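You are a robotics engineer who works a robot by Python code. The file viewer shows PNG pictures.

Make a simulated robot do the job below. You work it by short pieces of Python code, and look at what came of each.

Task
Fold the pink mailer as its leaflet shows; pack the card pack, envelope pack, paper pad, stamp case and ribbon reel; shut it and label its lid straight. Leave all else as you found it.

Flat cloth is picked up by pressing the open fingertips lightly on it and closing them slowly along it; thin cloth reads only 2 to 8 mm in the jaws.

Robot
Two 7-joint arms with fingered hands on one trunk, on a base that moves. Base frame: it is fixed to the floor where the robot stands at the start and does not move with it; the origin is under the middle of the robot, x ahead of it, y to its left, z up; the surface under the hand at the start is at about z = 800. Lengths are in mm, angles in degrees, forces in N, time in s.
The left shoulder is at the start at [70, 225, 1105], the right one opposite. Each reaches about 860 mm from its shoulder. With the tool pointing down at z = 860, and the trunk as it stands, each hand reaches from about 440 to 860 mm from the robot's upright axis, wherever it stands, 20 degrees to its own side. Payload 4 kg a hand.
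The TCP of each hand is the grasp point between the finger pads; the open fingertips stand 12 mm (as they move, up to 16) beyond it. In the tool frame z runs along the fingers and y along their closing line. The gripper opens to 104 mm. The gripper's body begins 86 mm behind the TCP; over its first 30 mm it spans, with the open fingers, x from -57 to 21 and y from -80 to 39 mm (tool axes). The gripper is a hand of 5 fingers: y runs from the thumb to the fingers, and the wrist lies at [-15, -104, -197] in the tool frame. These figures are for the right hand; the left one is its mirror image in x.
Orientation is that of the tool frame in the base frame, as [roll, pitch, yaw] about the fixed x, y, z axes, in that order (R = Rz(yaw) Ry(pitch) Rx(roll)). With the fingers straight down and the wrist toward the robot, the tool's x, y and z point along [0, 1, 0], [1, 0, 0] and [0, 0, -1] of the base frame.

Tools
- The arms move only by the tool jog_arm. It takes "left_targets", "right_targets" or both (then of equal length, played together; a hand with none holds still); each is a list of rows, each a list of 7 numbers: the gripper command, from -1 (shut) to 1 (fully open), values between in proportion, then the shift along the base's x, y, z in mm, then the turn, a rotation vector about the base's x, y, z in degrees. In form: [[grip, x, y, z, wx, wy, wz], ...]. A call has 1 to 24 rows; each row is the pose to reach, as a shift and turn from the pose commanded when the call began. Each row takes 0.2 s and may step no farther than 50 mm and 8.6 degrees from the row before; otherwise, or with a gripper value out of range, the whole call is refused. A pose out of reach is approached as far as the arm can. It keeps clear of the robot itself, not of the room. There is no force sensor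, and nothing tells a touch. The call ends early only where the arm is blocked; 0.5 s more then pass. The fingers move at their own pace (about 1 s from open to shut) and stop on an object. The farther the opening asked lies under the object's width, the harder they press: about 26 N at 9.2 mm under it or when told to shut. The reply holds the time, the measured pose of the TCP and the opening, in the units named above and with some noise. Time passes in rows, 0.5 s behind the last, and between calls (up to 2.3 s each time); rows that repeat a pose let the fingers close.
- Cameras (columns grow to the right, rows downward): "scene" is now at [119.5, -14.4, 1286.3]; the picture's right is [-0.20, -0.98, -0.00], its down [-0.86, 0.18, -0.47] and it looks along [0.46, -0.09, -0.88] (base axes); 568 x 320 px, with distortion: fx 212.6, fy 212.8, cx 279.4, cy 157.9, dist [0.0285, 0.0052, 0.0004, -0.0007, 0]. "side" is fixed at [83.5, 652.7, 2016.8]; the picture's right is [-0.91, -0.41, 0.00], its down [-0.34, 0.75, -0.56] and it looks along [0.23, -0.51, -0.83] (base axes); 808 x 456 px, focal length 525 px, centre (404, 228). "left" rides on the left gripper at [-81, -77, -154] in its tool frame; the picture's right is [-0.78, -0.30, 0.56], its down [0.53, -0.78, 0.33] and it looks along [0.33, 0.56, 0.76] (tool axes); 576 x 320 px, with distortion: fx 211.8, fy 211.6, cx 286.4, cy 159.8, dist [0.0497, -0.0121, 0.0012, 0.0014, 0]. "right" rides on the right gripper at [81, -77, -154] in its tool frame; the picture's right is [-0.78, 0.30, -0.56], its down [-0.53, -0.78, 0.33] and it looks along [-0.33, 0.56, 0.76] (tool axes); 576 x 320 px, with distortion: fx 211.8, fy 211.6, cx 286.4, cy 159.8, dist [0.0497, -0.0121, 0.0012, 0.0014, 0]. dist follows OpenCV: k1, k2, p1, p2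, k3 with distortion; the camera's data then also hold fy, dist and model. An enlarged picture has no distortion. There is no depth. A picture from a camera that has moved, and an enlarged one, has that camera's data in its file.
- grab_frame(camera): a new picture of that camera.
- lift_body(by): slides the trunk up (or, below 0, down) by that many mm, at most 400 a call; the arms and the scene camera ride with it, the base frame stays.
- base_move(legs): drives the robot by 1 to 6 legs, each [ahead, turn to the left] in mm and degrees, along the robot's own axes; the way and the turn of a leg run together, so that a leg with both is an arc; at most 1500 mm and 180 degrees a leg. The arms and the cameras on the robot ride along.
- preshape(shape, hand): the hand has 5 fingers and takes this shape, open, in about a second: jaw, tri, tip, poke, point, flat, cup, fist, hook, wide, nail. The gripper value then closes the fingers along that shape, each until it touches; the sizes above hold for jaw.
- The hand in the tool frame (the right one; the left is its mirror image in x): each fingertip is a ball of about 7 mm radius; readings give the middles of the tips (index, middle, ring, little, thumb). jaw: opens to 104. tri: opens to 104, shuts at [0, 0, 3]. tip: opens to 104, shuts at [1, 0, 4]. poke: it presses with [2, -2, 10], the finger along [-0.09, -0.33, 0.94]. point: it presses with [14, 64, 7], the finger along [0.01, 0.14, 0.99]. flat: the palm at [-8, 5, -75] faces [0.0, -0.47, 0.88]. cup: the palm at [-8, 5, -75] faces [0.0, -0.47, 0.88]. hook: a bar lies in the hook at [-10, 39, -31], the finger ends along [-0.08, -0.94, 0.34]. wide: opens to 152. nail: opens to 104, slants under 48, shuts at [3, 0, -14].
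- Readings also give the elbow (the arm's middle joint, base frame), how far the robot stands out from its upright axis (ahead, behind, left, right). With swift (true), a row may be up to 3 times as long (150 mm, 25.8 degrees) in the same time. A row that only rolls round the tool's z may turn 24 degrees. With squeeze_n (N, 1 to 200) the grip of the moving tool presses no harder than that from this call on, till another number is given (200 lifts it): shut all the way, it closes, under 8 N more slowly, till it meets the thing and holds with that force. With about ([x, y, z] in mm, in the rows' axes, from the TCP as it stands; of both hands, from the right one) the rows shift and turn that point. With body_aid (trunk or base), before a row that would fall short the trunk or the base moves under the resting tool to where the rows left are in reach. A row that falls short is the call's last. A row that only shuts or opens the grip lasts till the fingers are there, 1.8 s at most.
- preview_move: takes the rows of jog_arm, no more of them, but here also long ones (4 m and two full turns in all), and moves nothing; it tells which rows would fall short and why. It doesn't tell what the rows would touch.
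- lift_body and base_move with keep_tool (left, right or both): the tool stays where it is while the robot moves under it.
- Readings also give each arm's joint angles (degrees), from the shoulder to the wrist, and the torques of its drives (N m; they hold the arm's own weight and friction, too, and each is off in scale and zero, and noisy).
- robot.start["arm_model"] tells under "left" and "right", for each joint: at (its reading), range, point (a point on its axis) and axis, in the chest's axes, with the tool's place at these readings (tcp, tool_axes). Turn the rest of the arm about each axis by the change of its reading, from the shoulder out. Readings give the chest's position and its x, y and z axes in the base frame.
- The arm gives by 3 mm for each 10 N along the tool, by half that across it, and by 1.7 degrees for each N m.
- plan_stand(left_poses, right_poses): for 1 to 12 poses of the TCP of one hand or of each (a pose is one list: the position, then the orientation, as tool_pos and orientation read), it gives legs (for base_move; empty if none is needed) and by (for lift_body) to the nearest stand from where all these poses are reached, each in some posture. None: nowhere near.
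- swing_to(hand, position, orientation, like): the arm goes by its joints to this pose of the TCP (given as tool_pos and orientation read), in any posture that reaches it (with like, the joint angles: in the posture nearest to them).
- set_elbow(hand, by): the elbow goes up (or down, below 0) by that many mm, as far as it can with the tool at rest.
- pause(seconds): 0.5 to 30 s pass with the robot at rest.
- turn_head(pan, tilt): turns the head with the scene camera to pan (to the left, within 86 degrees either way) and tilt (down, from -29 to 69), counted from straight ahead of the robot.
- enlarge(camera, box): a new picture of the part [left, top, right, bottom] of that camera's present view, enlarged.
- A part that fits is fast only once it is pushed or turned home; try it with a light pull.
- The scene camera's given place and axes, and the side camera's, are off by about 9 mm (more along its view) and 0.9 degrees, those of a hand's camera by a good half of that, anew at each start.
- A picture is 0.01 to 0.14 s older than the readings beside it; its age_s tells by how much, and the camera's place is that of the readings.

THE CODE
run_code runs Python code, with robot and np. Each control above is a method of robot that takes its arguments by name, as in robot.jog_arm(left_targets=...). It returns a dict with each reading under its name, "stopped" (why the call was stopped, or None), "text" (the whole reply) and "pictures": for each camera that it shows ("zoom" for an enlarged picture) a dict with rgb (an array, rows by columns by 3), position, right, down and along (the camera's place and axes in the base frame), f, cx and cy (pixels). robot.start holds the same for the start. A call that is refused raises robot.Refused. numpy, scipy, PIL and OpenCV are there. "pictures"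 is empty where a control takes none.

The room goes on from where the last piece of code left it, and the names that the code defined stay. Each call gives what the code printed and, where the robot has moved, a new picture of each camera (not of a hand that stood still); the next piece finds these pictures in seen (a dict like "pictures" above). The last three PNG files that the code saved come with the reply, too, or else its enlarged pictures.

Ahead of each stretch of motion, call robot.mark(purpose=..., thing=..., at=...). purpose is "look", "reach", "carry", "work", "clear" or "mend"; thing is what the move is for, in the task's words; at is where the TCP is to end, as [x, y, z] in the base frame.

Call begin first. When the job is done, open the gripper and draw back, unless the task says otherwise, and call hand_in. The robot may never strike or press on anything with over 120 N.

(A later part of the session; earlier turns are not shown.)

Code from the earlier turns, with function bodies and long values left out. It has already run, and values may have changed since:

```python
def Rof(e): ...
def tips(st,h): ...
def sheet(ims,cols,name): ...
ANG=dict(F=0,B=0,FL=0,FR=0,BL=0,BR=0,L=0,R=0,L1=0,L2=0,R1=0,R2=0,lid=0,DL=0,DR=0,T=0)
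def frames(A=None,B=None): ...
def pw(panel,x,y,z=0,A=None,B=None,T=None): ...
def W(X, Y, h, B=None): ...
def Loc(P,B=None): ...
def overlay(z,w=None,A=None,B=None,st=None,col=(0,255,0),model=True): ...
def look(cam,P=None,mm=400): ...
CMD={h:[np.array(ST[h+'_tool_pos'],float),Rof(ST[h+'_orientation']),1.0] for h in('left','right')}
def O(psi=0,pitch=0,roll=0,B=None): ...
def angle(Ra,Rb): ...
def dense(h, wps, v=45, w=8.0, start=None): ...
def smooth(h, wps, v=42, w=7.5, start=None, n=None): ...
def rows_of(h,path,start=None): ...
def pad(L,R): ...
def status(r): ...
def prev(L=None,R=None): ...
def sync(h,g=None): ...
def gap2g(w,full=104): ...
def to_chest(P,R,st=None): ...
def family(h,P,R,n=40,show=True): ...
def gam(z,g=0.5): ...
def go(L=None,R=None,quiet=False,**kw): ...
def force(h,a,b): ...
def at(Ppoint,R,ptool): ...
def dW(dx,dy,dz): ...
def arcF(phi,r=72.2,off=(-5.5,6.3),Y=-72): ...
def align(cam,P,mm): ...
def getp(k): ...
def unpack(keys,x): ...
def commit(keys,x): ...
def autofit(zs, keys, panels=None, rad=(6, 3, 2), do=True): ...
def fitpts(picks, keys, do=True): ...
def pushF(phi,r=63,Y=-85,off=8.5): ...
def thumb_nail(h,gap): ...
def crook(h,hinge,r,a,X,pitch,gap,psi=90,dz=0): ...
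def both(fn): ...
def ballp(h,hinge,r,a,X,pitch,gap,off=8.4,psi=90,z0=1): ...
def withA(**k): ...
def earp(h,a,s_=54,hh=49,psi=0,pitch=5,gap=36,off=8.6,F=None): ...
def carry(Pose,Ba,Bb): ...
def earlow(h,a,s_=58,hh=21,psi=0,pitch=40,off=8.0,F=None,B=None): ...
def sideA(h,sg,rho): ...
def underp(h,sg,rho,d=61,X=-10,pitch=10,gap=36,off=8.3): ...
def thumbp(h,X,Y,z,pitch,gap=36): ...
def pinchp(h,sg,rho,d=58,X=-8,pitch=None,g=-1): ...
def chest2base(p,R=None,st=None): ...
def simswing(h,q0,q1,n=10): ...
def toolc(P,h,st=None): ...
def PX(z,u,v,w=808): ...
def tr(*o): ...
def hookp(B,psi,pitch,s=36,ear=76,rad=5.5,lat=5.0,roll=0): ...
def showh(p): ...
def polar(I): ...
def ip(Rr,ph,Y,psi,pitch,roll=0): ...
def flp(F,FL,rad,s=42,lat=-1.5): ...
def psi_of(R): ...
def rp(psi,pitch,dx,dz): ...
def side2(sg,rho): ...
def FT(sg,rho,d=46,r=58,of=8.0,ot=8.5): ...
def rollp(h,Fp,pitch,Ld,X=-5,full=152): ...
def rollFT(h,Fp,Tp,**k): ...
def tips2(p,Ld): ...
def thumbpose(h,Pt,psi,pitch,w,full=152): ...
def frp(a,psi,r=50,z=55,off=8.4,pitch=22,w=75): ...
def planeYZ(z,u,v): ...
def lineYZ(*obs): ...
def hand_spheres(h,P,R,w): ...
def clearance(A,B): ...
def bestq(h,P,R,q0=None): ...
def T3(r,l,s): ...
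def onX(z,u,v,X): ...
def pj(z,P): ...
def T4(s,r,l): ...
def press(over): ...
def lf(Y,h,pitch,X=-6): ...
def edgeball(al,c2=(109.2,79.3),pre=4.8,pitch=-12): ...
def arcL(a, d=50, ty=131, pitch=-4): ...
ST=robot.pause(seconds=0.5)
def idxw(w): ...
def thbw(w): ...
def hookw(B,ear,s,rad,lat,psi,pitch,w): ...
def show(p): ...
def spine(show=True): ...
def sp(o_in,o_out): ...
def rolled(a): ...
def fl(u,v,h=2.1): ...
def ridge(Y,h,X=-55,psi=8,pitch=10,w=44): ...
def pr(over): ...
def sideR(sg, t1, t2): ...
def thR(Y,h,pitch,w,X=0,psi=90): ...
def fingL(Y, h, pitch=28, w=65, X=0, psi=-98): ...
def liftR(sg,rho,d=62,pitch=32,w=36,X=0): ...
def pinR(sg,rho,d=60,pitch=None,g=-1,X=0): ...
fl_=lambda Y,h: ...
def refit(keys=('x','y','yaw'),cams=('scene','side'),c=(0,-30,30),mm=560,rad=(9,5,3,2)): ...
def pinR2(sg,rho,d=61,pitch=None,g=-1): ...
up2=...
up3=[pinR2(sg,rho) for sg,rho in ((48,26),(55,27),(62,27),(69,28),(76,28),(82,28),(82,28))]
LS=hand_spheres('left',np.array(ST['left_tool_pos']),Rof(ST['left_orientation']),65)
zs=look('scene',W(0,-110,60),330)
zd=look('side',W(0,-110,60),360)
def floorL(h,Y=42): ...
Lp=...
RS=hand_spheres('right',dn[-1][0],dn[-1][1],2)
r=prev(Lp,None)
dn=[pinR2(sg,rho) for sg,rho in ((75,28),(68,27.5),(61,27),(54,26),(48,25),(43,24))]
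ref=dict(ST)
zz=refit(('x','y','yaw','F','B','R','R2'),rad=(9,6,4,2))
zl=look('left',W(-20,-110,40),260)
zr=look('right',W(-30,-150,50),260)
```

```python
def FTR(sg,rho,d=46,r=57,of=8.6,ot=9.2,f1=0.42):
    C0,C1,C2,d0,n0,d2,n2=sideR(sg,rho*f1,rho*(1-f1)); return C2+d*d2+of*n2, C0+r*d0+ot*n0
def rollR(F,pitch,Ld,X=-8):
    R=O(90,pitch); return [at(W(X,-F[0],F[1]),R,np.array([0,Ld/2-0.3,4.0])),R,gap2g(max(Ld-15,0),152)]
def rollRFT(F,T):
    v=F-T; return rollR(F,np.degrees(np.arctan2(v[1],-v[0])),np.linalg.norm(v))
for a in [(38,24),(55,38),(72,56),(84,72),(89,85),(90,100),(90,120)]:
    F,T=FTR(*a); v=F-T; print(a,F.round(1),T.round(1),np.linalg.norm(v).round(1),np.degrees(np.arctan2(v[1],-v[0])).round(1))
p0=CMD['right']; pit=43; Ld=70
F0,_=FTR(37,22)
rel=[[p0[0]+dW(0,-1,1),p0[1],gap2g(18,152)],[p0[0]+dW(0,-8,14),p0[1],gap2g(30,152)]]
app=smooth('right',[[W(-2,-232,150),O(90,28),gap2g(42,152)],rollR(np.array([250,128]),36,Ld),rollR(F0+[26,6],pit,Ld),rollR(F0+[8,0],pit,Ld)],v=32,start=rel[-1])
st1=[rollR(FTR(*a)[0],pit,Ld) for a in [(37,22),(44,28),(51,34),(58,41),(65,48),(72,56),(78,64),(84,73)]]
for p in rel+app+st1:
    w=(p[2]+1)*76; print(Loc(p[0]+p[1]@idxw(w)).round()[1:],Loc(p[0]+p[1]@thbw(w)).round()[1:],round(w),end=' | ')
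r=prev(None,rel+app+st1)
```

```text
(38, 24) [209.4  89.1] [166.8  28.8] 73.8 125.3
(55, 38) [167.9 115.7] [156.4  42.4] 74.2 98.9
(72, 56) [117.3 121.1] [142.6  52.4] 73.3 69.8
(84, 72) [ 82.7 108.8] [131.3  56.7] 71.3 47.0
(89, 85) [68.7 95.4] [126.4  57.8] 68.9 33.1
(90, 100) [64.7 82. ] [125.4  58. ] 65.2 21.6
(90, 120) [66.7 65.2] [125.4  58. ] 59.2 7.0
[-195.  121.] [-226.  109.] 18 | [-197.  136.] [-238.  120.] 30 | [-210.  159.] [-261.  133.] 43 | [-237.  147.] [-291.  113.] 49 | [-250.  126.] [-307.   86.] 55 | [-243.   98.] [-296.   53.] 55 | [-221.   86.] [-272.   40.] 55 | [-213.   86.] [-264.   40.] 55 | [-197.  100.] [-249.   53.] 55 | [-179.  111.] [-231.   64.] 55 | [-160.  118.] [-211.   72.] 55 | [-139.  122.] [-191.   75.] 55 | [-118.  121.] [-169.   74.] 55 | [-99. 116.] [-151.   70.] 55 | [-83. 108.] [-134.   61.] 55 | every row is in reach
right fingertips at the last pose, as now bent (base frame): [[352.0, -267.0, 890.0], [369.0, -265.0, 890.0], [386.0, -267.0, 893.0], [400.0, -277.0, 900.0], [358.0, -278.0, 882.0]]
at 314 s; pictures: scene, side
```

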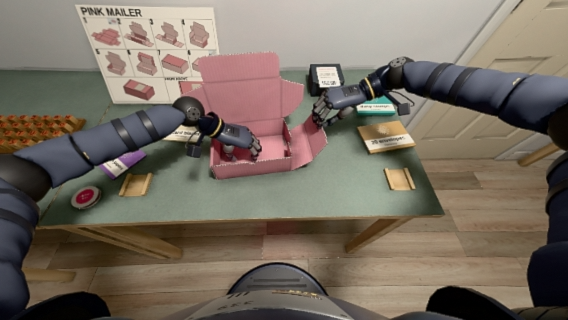

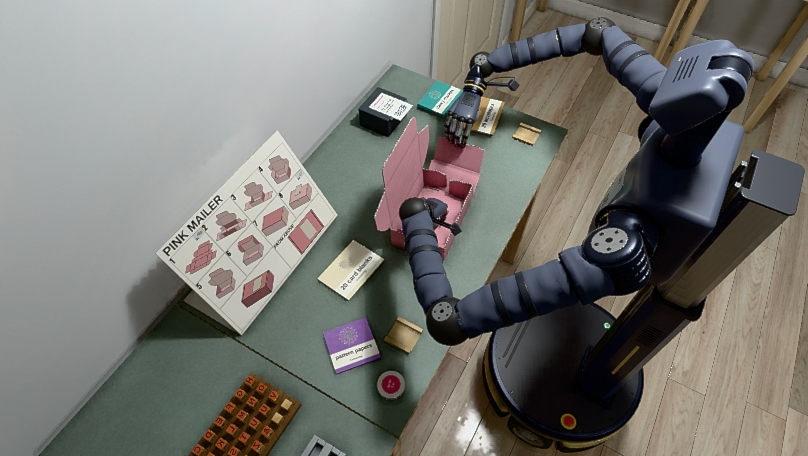

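```python
robot.mark(purpose='reach',thing='right flap, from outside',at=app[-1][0].round().tolist())
go(None,rel+app,quiet=True,squeeze_n=200)
ref=dict(ST)
zz=refit(('R','R2'),c=(0,-150,50),mm=400,rad=(6,4,2))
print(Loc(pw('R2',0,-271.2)).round(1),Loc(tips(ST,'right')[0]).round(1))
robot.mark(purpose='work',thing='right side wall up, inner wall rolled over',at=st1[-1][0].round().tolist())
go(None,st1)
print(force('left',ref,ST)[0].round(1))
ANG.update(R=84,R1=30,R2=43,FR=89,BR=89)
zs=look('scene',W(0,-100,60),330); zd=look('side',W(0,-100,60),360); zr=look('right',W(-60,-115,70),200); zl=look('left',W(-20,-100,60),260)
sheet([overlay(gam(z,0.8),808,st=ST,model=True) for z in (zs,zd,zr,zl)],2,'a.png')
```

```text
n [98, 119] med 0.3
{'R': 35.3, 'R2': 18.7}
[  -0.  -211.1  116.6] [ -13.3 -221.5   86.7]
left loc [-14.8  30.3  14.6] err [ 2.8 -1.8  8.6] dang 0.4 gap 43.1 wide q [59, 42, -77, 94, 93, -55, -46] elb [-171.  384.  259.]
   index [-22.6   1.2  10.1] middle [-5.7 -0.1  9.6] thumb [-12.5  60.5  10.6]
right loc [  -8.6 -108.9   88.5] err [-0.6  1.4  1.1] dang 0.6 gap 55.5 wide q [70, 36, -98, 72, -6, 58, 68] elb [-243. -451.  288.]
   index [-14.8 -81.  109.9] middle [  2.2 -81.  110.4] thumb [  -7.4 -133.2   61.6]
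t 317.7 chest [-155.4, -180.1, 1184.5] stopped None
[0.3 1.  0.7]
at 318 s; pictures: scene, right, side, a.png
```

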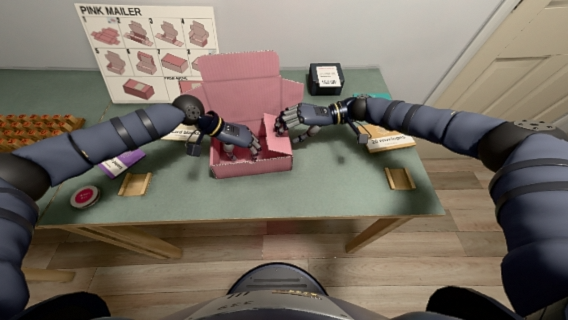

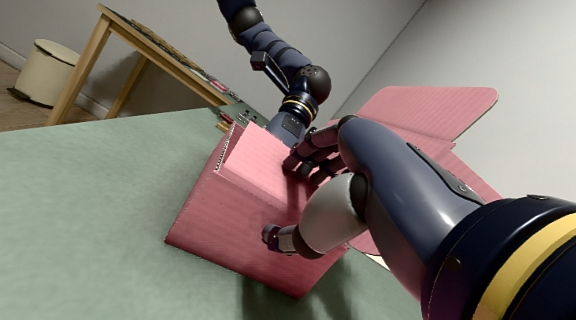

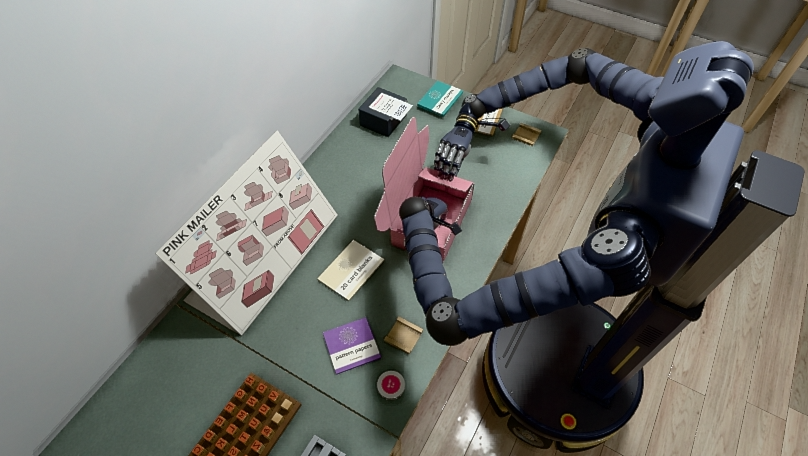

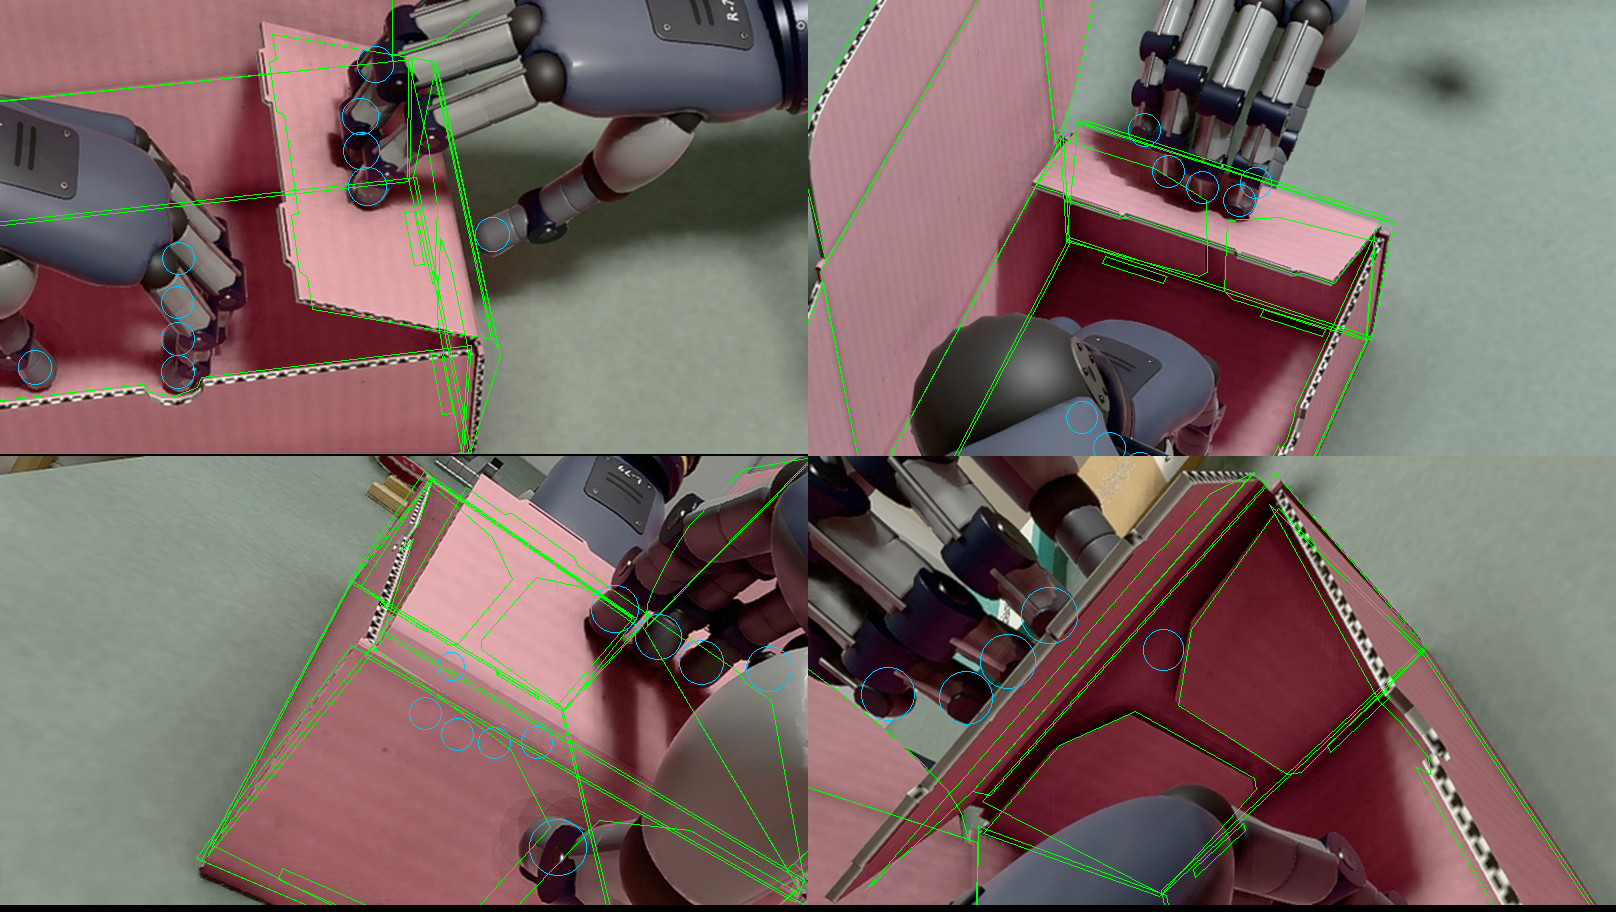

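```python
def rollR2(rho,r,psi,d=45,X=-8):
    F,T=FTR(90,rho,d=d,r=r,ot=8.8); v=F-T; Ld=np.linalg.norm(v); R=O(psi,np.degrees(np.arctan2(v[1],-v[0])))
    return [at(W(X,-F[0],F[1]),R,np.array([0,Ld/2-0.3,4.0])),R,gap2g(max(Ld-15,0),152)]
seq=[(72,60,90),(81,60,90.5),(90,60,91),(100,59,91.5),(110,57,92),(120,55,92.5),(130,52,93),(140,47,93.5),(150,42,94),(159,38,95),(167,36,96),(174,35,96.5)]
st2=[rollR2(*a) for a in seq]
homeR=[W(-8,-113,32),O(97,-4),-1]
st2+=[homeR,homeR]
for p in st2:
    w=(p[2]+1)*76; print(Loc(p[0]+p[1]@idxw(w)).round()[1:],Loc(p[0]+p[1]@thbw(w)).round()[1:],round(w),end=' | ')
LS=hand_spheres('left',np.array(ST['left_tool_pos']),Rof(ST['left_orientation']),44)
print([clearance(LS,hand_spheres('right',b[0],b[1],max((b[2]+1)*76,0)))[0] for b in st2],[round(angle(a[1],b[1]),1) for a,b in zip([CMD['right']]+st2,st2)])
r=prev(None,st2)
```

```text
[-73. 104.] [-126.   62.] 53 | [-70.  97.] [-126.   62.] 52 | [-67.  90.] [-126.   62.] 50 | [-66.  82.] [-125.   61.] 48 | [-67.  74.] [-125.   59.] 46 | [-68.  66.] [-125.   57.] 43 | [-71.  58.] [-125.   54.] 40 | [-76.  51.] [-125.   49.] 35 | [-81.  45.] [-125.   44.] 30 | [-87.  40.] [-125.   40.] 24 | [-92.  37.] [-125.   38.] 19 | [-97.  35.] [-125.   37.] 14 | [-107.   28.] [-121.   30.] 0 | [-107.   28.] [-121.   30.] 0 | [np.float64(56.0), np.float64(50.8), np.float64(46.4), np.float64(42.6), np.float64(39.9), np.float64(39.6), np.float64(40.2), np.float64(41.5), np.float64(42.8), np.float64(44.5), np.float64(45.1), np.float64(45.6), np.float64(47.8), np.float64(47.8)] [np.float64(3.4), np.float64(6.4), np.float64(6.4), np.float64(6.4), np.float64(5.5), np.float64(5.4), np.float64(4.4), np.float64(1.9), np.float64(1.2), np.float64(1.2), np.float64(2.3), np.float64(2.7), np.float64(1.1), np.float64(0.0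)]
every row is in reach
right fingertips at the last pose, as now bent (base frame): [[348.0, -243.0, 826.0], [364.0, -241.0, 827.0], [380.0, -238.0, 830.0], [395.0, -233.0, 843.0], [364.0, -312.0, 832.0]]
at 318 s; pictures: scene, side
```

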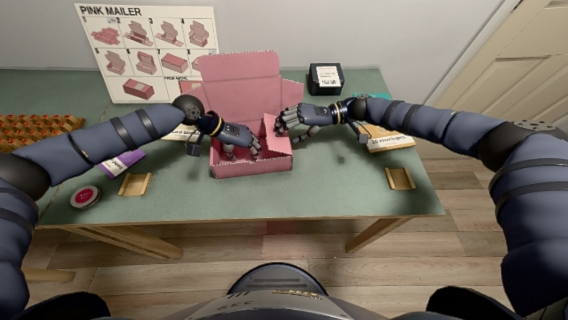

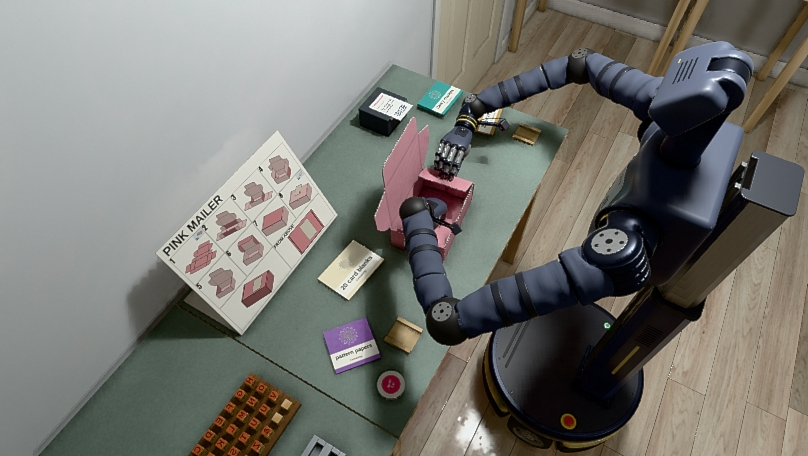

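```python
robot.mark(purpose='work',thing='right inner wall rolled down, tabs to the slots',at=homeR[0].round().tolist())
ref=dict(ST); go(None,st2,squeeze_n=200)
print(force('left',ref,ST)[0].round(1),[Loc(p).round(1).tolist() for p in tips(ST,'right')])
ANG.update(R=90,R1=70,R2=110)
zs=look('scene',W(0,-100,40),260); zd=look('side',W(0,-100,50),300); zr=look('right',W(-70,-112,70),70); zl=look('left',W(-20,-105,30),200)
sheet([overlay(gam(z,0.7),808,st=ST,model=False) for z in (zs,zd,zr,zl)],2,'a.png')
```

```text
left loc [-16.9  31.1  14.7] err [ 0.7 -0.9  8.7] dang 0.6 gap 44.1 wide q [59, 42, -77, 94, 93, -54, -46] elb [-170.  383.  257.]
   index [-24.7   2.   10.5] middle [-8.1  1.5 11.3] thumb [-14.5  61.5  11.1]
right loc [  -7.2 -111.2   34.4] err [0.8 1.8 2.4] dang 0.4 gap 24.3 wide q [97, 19, -130, 79, -33, 41, 100] elb [-174. -370.  410.]
   index [-15.8 -90.7  28.7] middle [  1.  -91.4  30.1] thumb [  -6.9 -123.6   34. ]
t 321.0 chest [-156.6, -179.9, 1184.4] stopped None
[-0.4 -1.   1.6] [[-15.8, -90.7, 28.7], [1.0, -91.4, 30.1], [17.2, -91.1, 32.9], [33.5, -87.4, 45.3], [-6.9, -123.6, 34.0]]
at 322 s; pictures: scene, right, side, a.png
```

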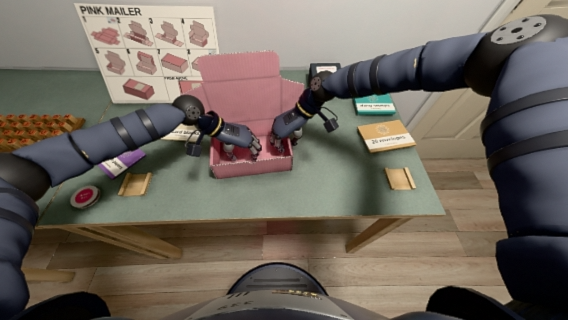

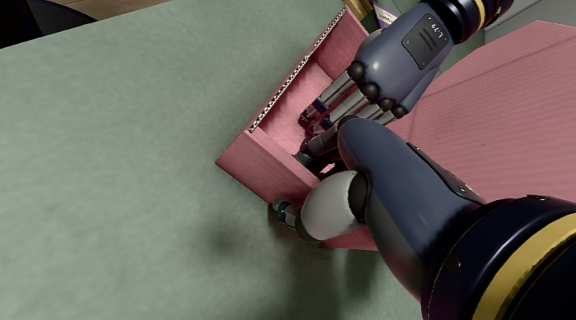

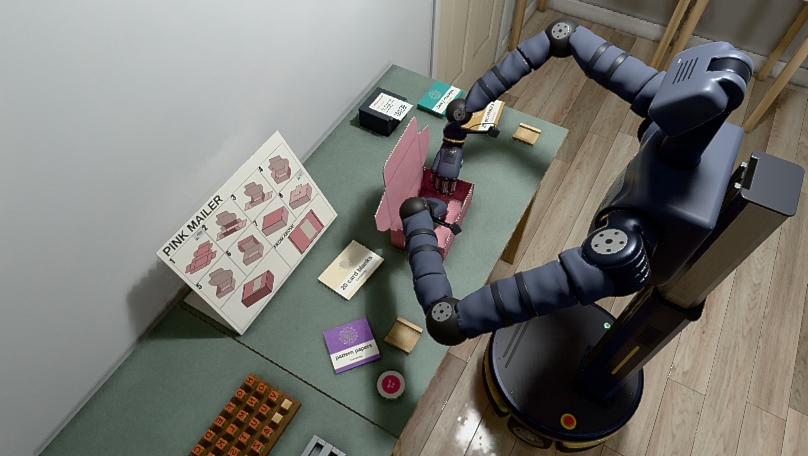

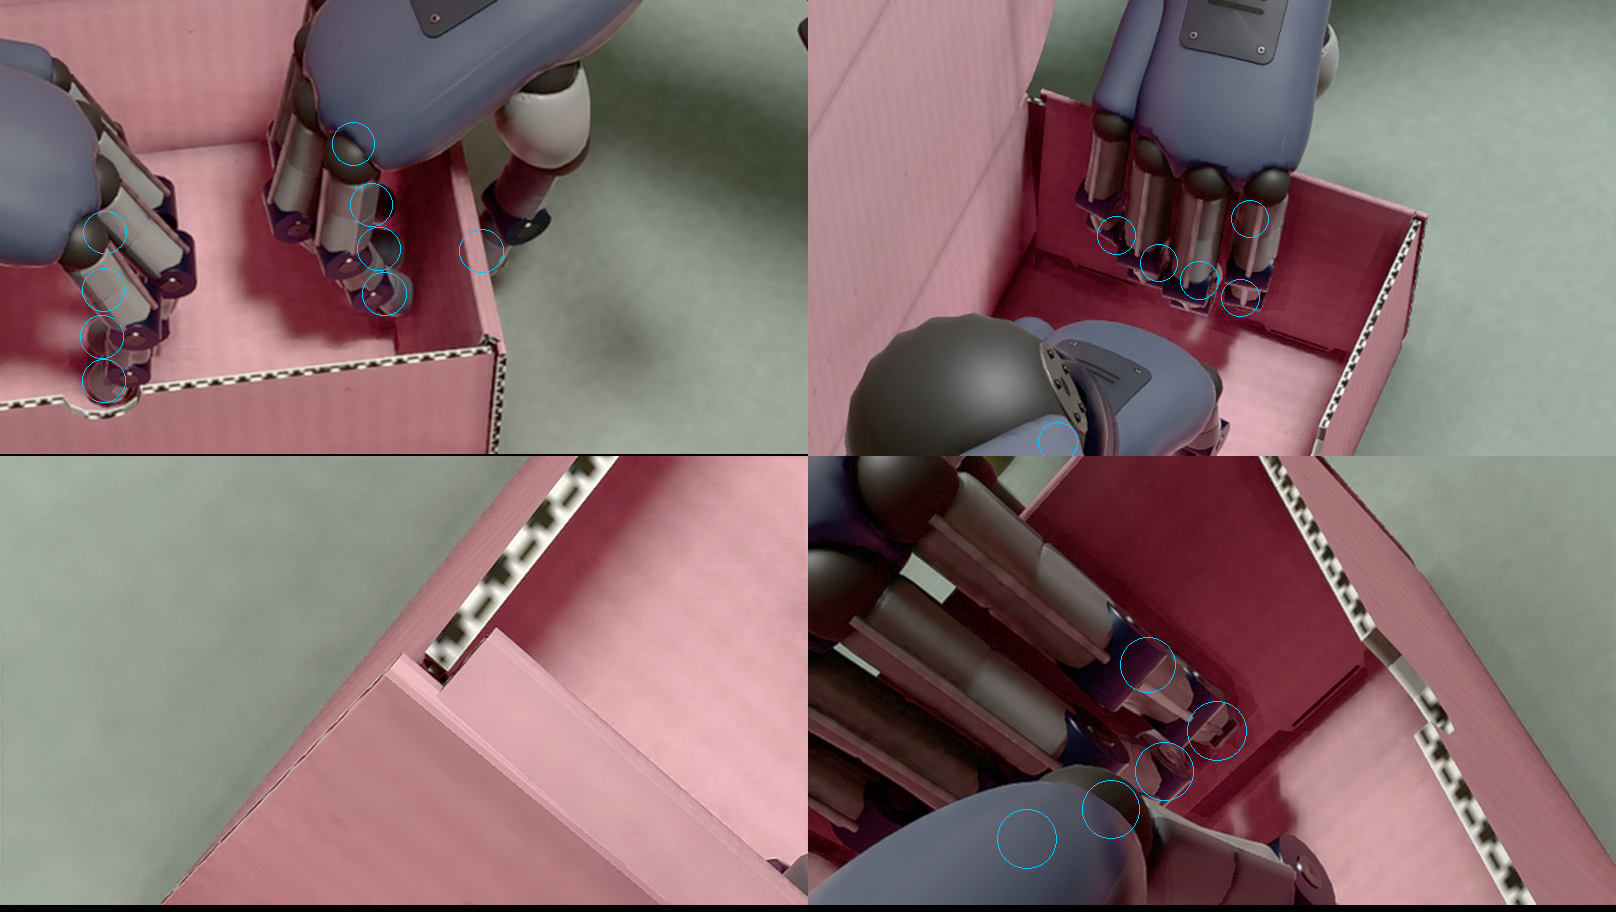

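```python
zl=look('left',W(-39,-97,6),70); zd=look('side',W(-39,-100,10),110); b1=look('scene',W(-72,-113,74),45); b2=look('right',W(-72,-113,74),45)
sheet([overlay(gam(z,0.55),808,model=False) for z in (zl,zd,b1,b2)],2,'a.png')
```

```text
at 322 s; pictures: a.png
```

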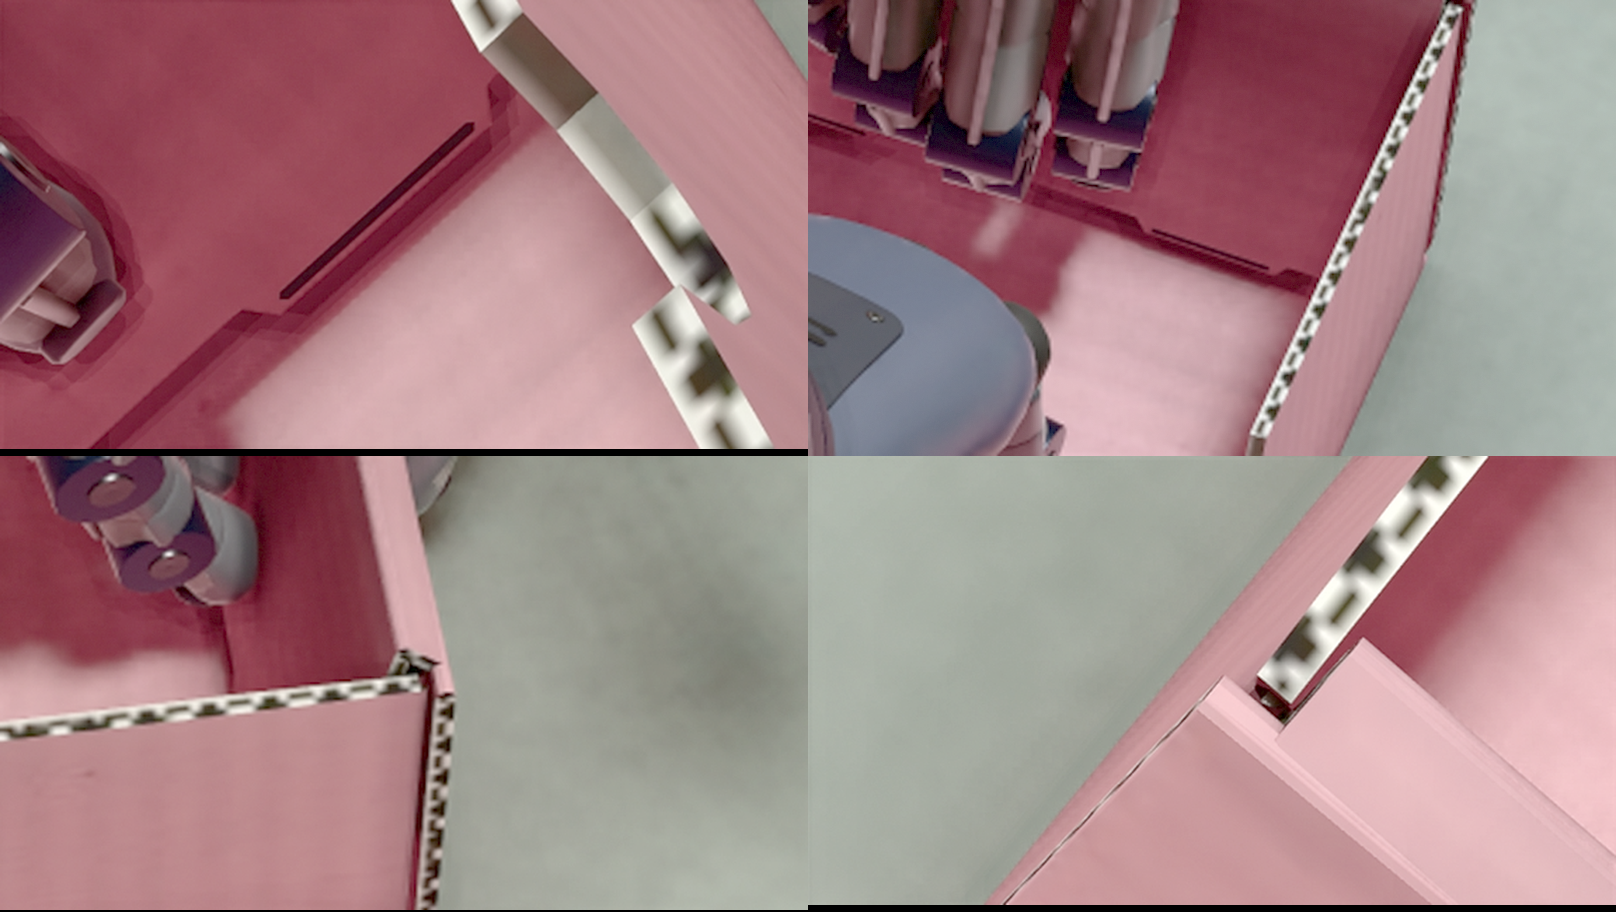

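```python
I44L=np.array([-6,29.3,4.3])
def ridgeL(Y,h,X=-55,psi=-4,pitch=12,w=44):
    R=O(psi,pitch); return [at(W(X,-Y,h),R,I44L),R,gap2g(w,152)]
hovL=ridgeL(111,101)
Lp=smooth('left',[floorL(20),[W(-18,42,70),O(-88,2),None],[W(-45,25,112),O(-62,8),None],[W(-84,-35,118),O(-20,12),None],[hovL[0]+dW(-4,16,10),O(-6,12),None],hovL],v=40,w=7.8)+[hovL]
RS=hand_spheres('right',homeR[0],homeR[1],20)
print(len(Lp),[clearance(hand_spheres('left',a[0],a[1],44),RS)[0] for a in Lp])
for p in Lp:
    S=hand_spheres('left',p[0],p[1],44); print(Loc(S[0,:3]).round(),Loc(S[32,:3]).round(),end=' | ')
Rp=[[homeR[0],homeR[1],gap2g(20,152)],[homeR[0],homeR[1],gap2g(14,152)],homeR]
r=prev(Lp,Rp)
```

```text
14 [np.float64(56.6), np.float64(65.1), np.float64(66.4), np.float64(65.0), np.float64(62.1), np.float64(57.7), np.float64(53.4), np.float64(48.9), np.float64(43.7), np.float64(37.5), np.float64(29.5), np.float64(21.4), np.float64(14.7), np.float64(14.7)]
[-22.  13.  40.] [-14.  71.  40.] | [-23.  12.  73.] [-21.  71.  71.] | [-26.   9.  91.] [-32.  67.  87.] | [-31.   3. 104.] [-44.  60.  99.] | [-36.  -3. 111.] [-56.  52. 105.] | [-40.  -8. 114.] [-67.  43. 106.] | [-45. -15. 116.] [-79.  32. 108.] | [-50. -22. 118.] [-90.  20. 108.] | [-54. -31. 119.] [-99.   5. 109.] | [-57. -42. 120.] [-107.  -12.  109.] | [-59. -56. 120.] [-112.  -33.  109.] | [-59. -82. 115.] [-115.  -66.  104.] | [ -55. -111.  101.] [-112. -101.   90.] | [ -55. -111.  101.] [-112. -101.   90.] | every row is in reach
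left fingertips at the last pose, as now bent (base frame): [[312.0, -275.0, 902.0], [313.0, -258.0, 902.0], [313.0, -242.0, 906.0], [313.0, -227.0, 918.0], [253.0, -267.0, 890.0]]
right fingertips at the last pose, as now bent (base frame): [[350.0, -260.0, 827.0], [367.0, -259.0, 828.0], [383.0, -258.0, 831.0], [399.0, -256.0, 844.0], [360.0, -286.0, 832.0]]
at 322 s; pictures: scene, side
```

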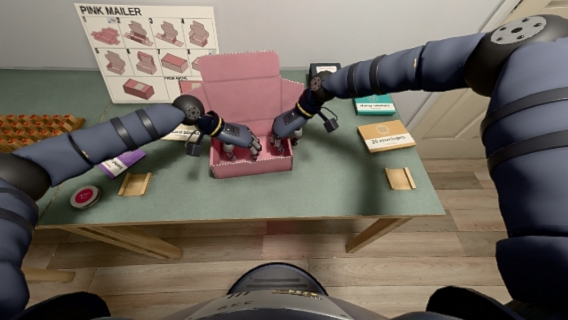

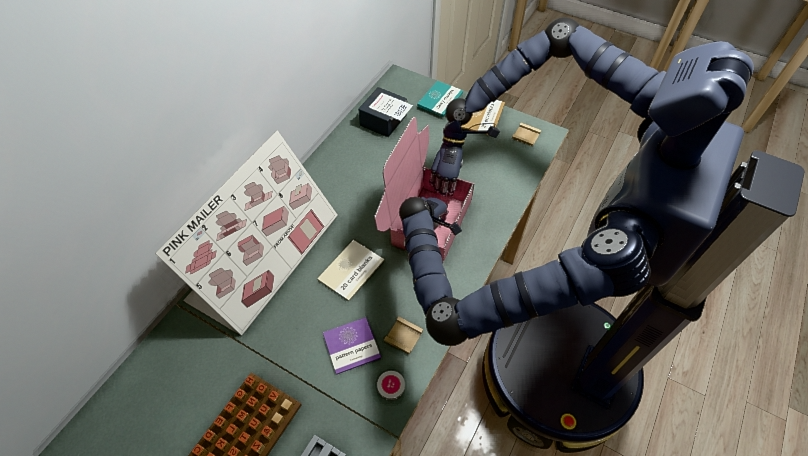

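```python
homeR=[W(-6,-113,28),O(97,-4),-1]
Rp=[[CMD['right'][0],homeR[1],gap2g(27,152)],[CMD['right'][0],homeR[1],gap2g(20,152)],[W(-7,-113,30),homeR[1],gap2g(10,152)],homeR]
robot.mark(purpose='reach',thing='right spine of the mailer',at=hovL[0].round().tolist())
go(Lp,Rp,squeeze_n=200)
print([Loc(p).round(1).tolist() for p in tips(ST,'right')])
zz=refit(('x','y','yaw','B'),rad=(9,6,4,2))
z1=look('left',W(-70,-112,76),45); z2=look('right',W(-60,-112,82),55); z3=look('side',W(-39,-105,10),110); z4=look('left',W(-65,-112,50),130)
sheet([overlay(gam(z,0.7),808,st=ST,model=False) for z in (z1,z2,z3,z4)]+[overlay(z,808) for z in zz],2,'a.png')
```

```text
left loc [ -85.3 -103.9  100.1] err [-1.2 -1.   1. ] dang 0.4 gap 43.7 wide q [49, 9, -78, 118, 2, -111, 81] elb [-166.  209.  177.]
   index [ -56.4 -112.   102.2] middle [-53.8 -95.7 102.7] thumb [-115.3 -102.1   90.5]
right loc [  -5.4 -113.4   29.3] err [ 0.6 -0.4  1.3] dang 0.2 gap 13.8 wide q [96, 19, -130, 78, -33, 41, 99] elb [-173. -367.  404.]
   index [ -13.1 -100.9   24.5] middle [   4.8 -100.    26.4] thumb [  -6.  -118.5   29.8]
t 325.2 chest [-154.4, -180.6, 1187.8] stopped None
[[-13.1, -100.9, 24.5], [4.8, -100.0, 26.4], [21.6, -99.7, 30.5], [35.0, -94.7, 41.8], [-6.0, -118.5, 29.8]]
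n [47, 176] med 0.29
{'x': 365.5, 'y': -159.2, 'yaw': 1.0, 'B': 86.0}
at 325 s; pictures: scene, right, left, side, a.png
```

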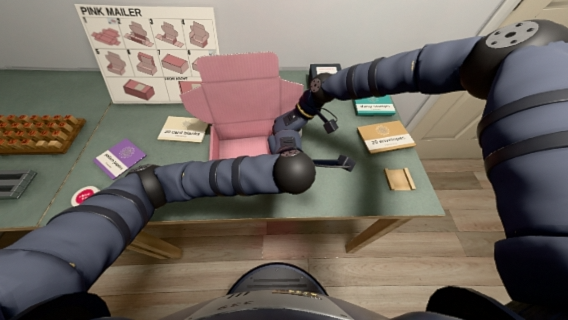

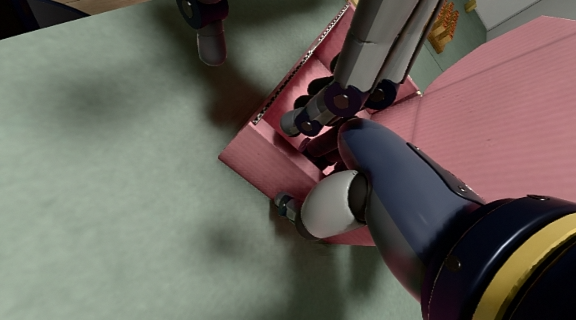

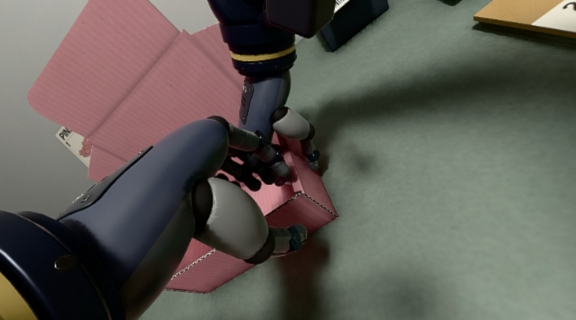

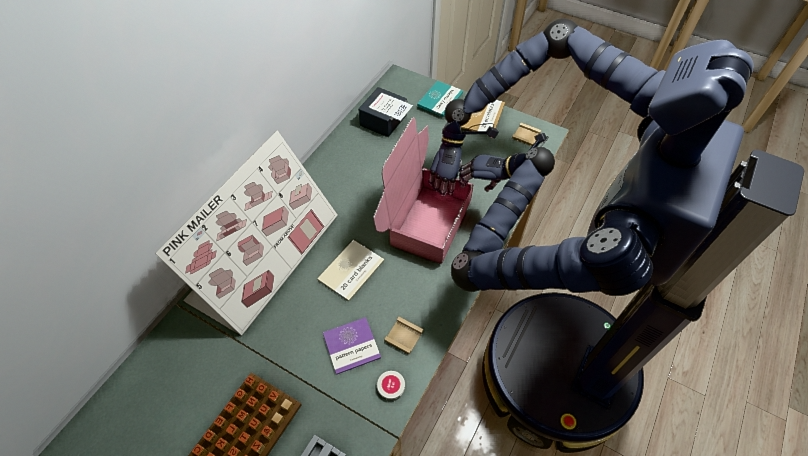

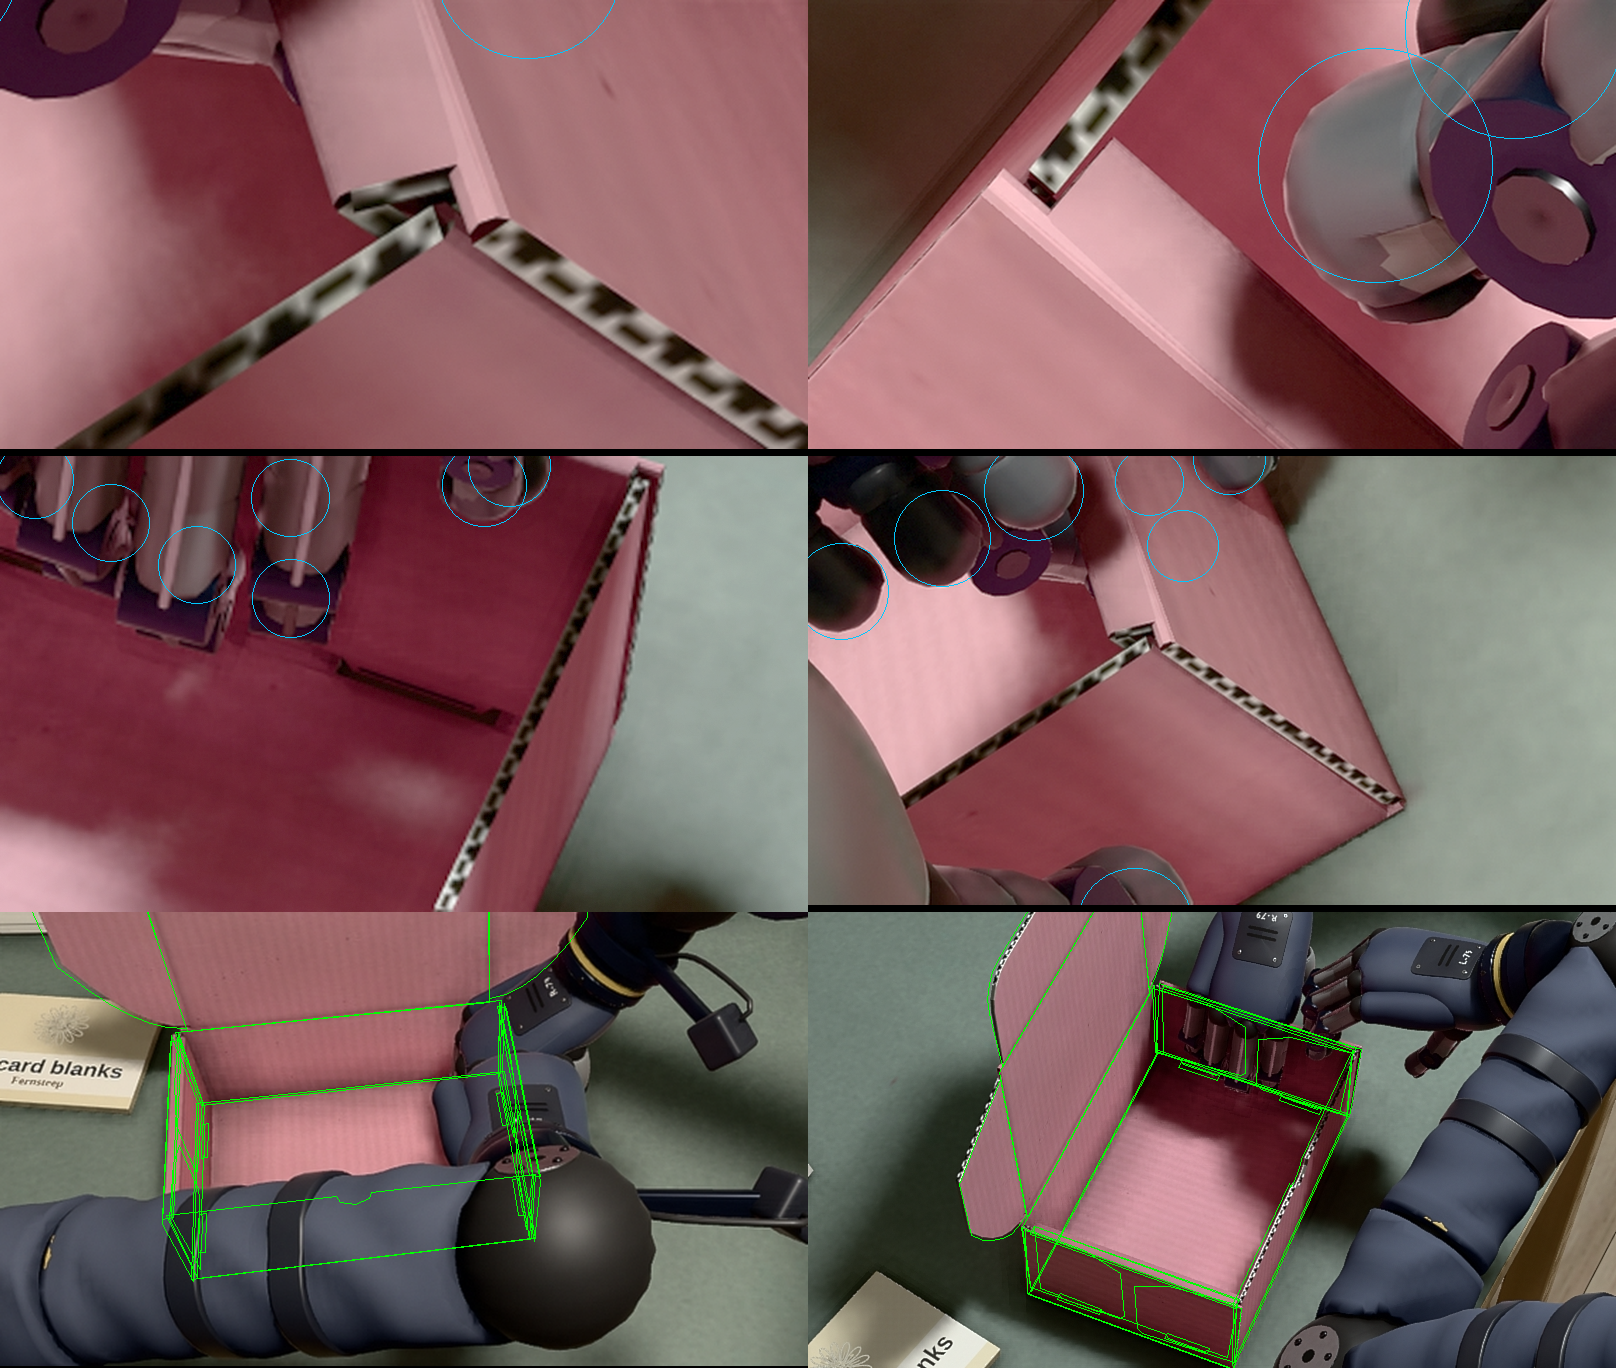

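```python
Pr,e=tr((z1,341,197),(z2,305,139)); print('ridge',Loc(Pr).round(1),np.round(e,1))
Po,e=tr((z1,456,166),(z2,241,213)); print('outer',Loc(Po).round(1),np.round(e,1))
Pf,e=tr((z4,225,34),(z2,594,198)); print('ball',Loc(Pf).round(1),np.round(e,1),Loc(tips(ST,'left')[0]).round(1),Loc(hovL[0]+hovL[1]@I44L).round(1))
```

```text
ridge [ -68.9 -110.6   80.1] [0.1 0.1]
outer [ -69.  -116.4   76.8] [0.2 0.2]
ball [ -54.6 -114.6   99.6] [0.2 0.2] [ -57.7 -116.2  102.2] [ -56.3 -115.3  101. ]
at 325 s; pictures: none, as the robot has not moved
```

```python
ref=dict(ST)
c1=ridgeL(111.8,89,X=-55)
def prL(over): return [c1[0]+dW(0,0.17*over,-over),c1[1],c1[2]]
robot.mark(purpose='work',thing='right spine: press the tabs into the slots',at=c1[0].round().tolist())
pR=CMD['right']
go([prL(-5),prL(0),prL(8),prL(17),prL(26),prL(26)],[pR,pR,[pR[0]+[0,0,-1],pR[1],-1],[pR[0]+[0,0,-3],pR[1],-1]],squeeze_n=7)
print(force('left',ref,ST)[0].round(1),force('right',ref,ST)[0].round(1))
z1=look('left',W(-70,-112,76),45); z2=look('right',W(-62,-112,78),55); z3=look('side',W(-39,-105,10),110)
sheet([overlay(gam(z,0.6),808,st=ST,model=False) for z in (z1,z2,z3)],2,'a.png')
```

```text
left loc [ -84.7 -103.1   79. ] err [-0.6 -3.8 17.9] dang 3.3 gap 45.3 wide q [47, 12, -81, 118, -3, -106, 84] elb [-176.  219.  167.]
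   index [ -53.9 -111.4   84.6] middle [-53.3 -95.2  83. ] thumb [-112.8 -102.3   68.2]
right loc [  -8.4 -118.    26.2] err [-1.1 -0.9  1.2] dang 0.4 gap 11.2 wide q [95, 18, -130, 77, -33, 40, 99] elb [-176. -374.  404.]
   index [ -16.1 -105.9   21.4] middle [   0.9 -105.6   22.7] thumb [  -6.9 -126.2   24.3]
t 326.9 chest [-157.5, -180.2, 1186.8] stopped None
[-2.  -2.3 33.3] [ 4.4  2.9 -3.8]
at 327 s; pictures: scene, left, side, a.png
```

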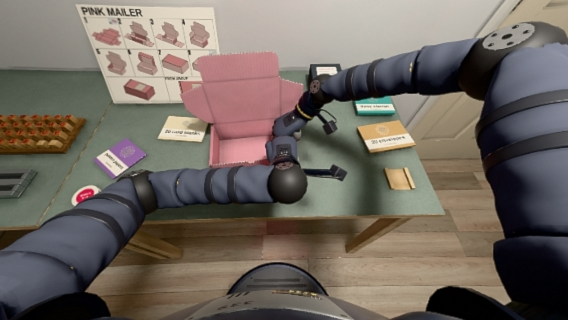

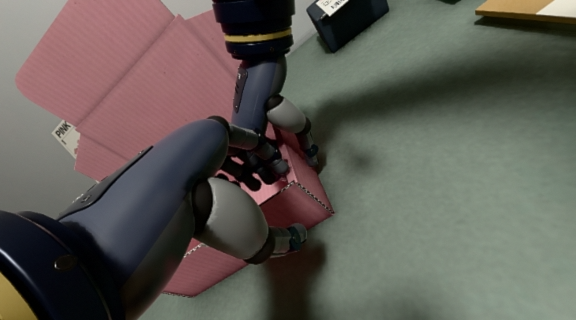

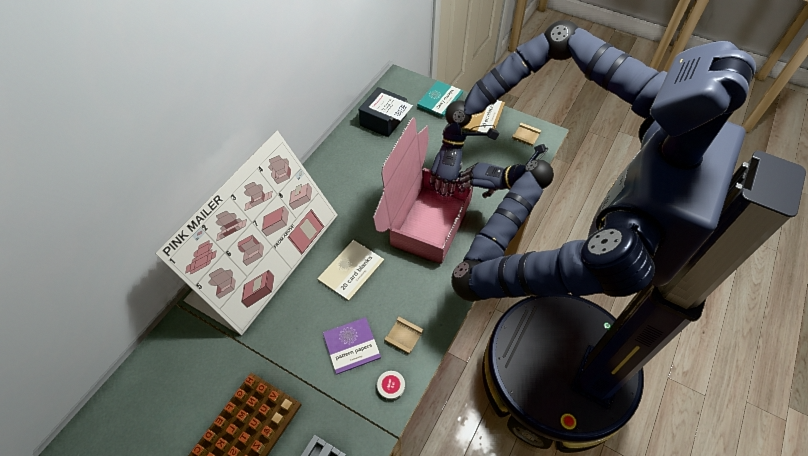

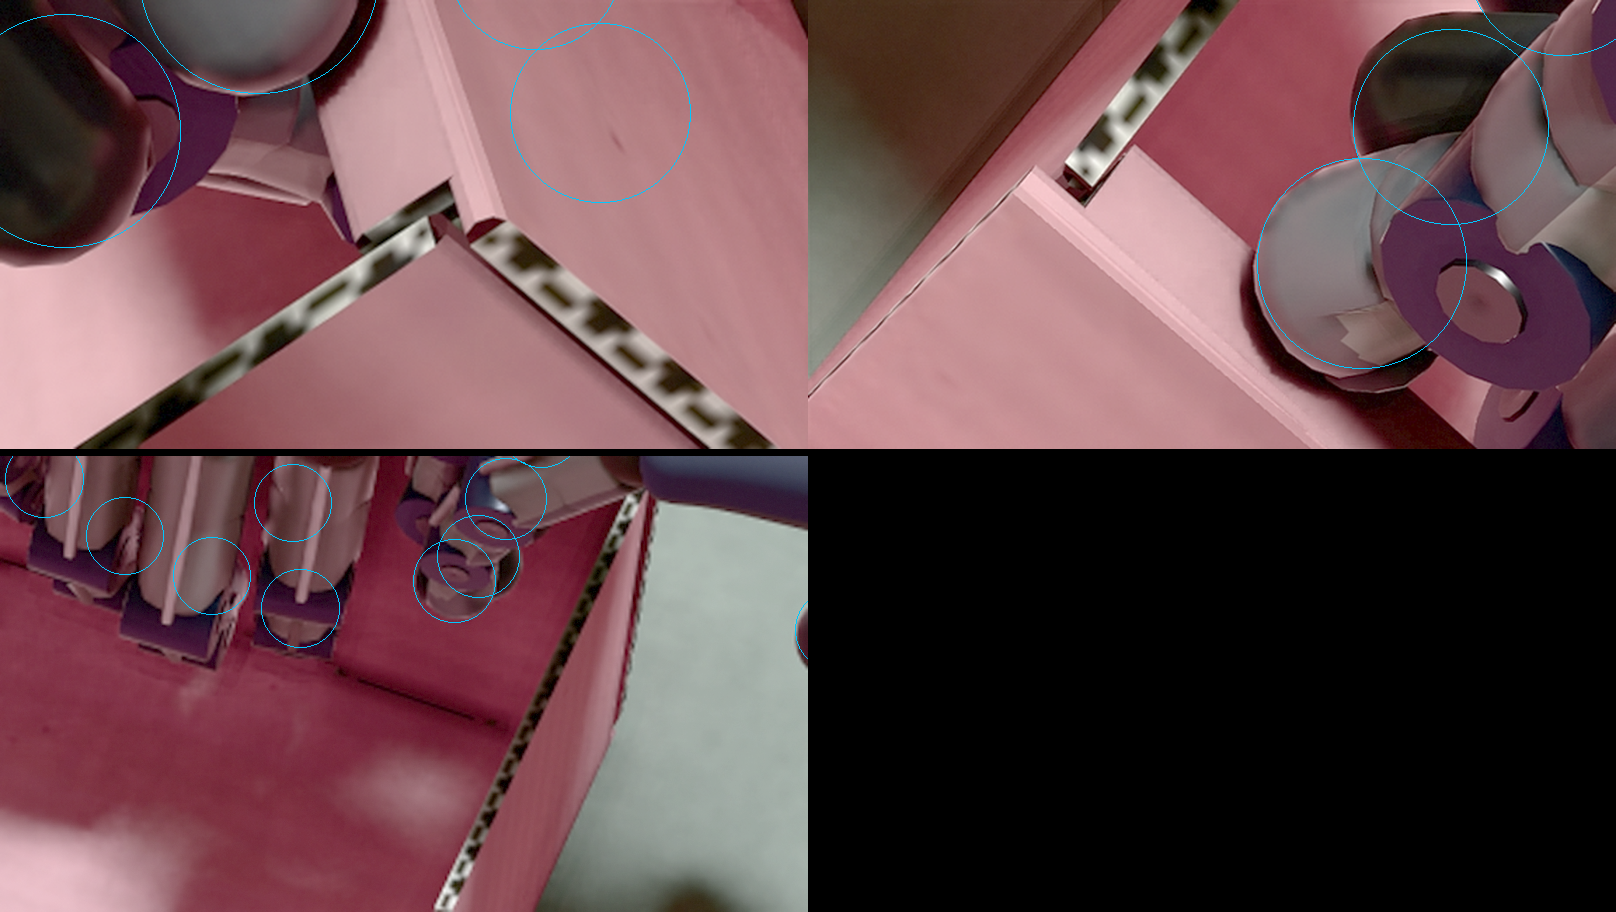

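```python
pR=CMD['right']; opR=[pR[0]+np.array([0,0,3.]),pR[1],gap2g(30,152)]
robot.mark(purpose='work',thing='right spine: press the fold home',at=c1[0].round().tolist())
go([prL(26),prL(26),prL(26),prL(31),prL(36),prL(36),prL(36),prL(28),prL(19),prL(11),prL(4),prL(-2),prL(-10)],[[pR[0],pR[1],gap2g(16,152)],[pR[0],pR[1],gap2g(30,152)],opR],squeeze_n=200)
print(force('left',ref,ST)[0].round(1),force('right',ref,ST)[0].round(1))
z1=look('left',W(-70,-112,76),45); z2=look('right',W(-40,-112,50),160); z3=look('side',W(-10,-105,25),220); z4=look('scene',W(0,105,25),200)
sheet([overlay(gam(z,0.6),808,model=False) for z in (z1,z2,z3,z4)],2,'a.png')
```

```text
left loc [ -84.  -105.6   97.7] err [ 0.1 -0.1  0.6] dang 0.3 gap 43.8 wide q [49, 10, -78, 118, 2, -110, 81] elb [-169.  210.  174.]
   index [ -54.5 -114.1  100.2] middle [-52.5 -97.6 100.2] thumb [-112.7 -104.5   88.4]
right loc [  -6.9 -117.5   27.1] err [ 0.4 -0.4 -0.9] dang 0.1 gap 31.2 wide q [96, 19, -130, 78, -33, 41, 99] elb [-176. -371.  408.]
   index [-15.3 -96.9  21.9] middle [  1.6 -94.4  23.6] thumb [  -4.2 -140.8   25.2]
t 331.5 chest [-154.8, -181.0, 1185.5] stopped None
[ 0.9 -0.6 -1.4] [ 1.4  1.7 -5.1]
at 332 s; pictures: scene, right, left, side, a.png
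```

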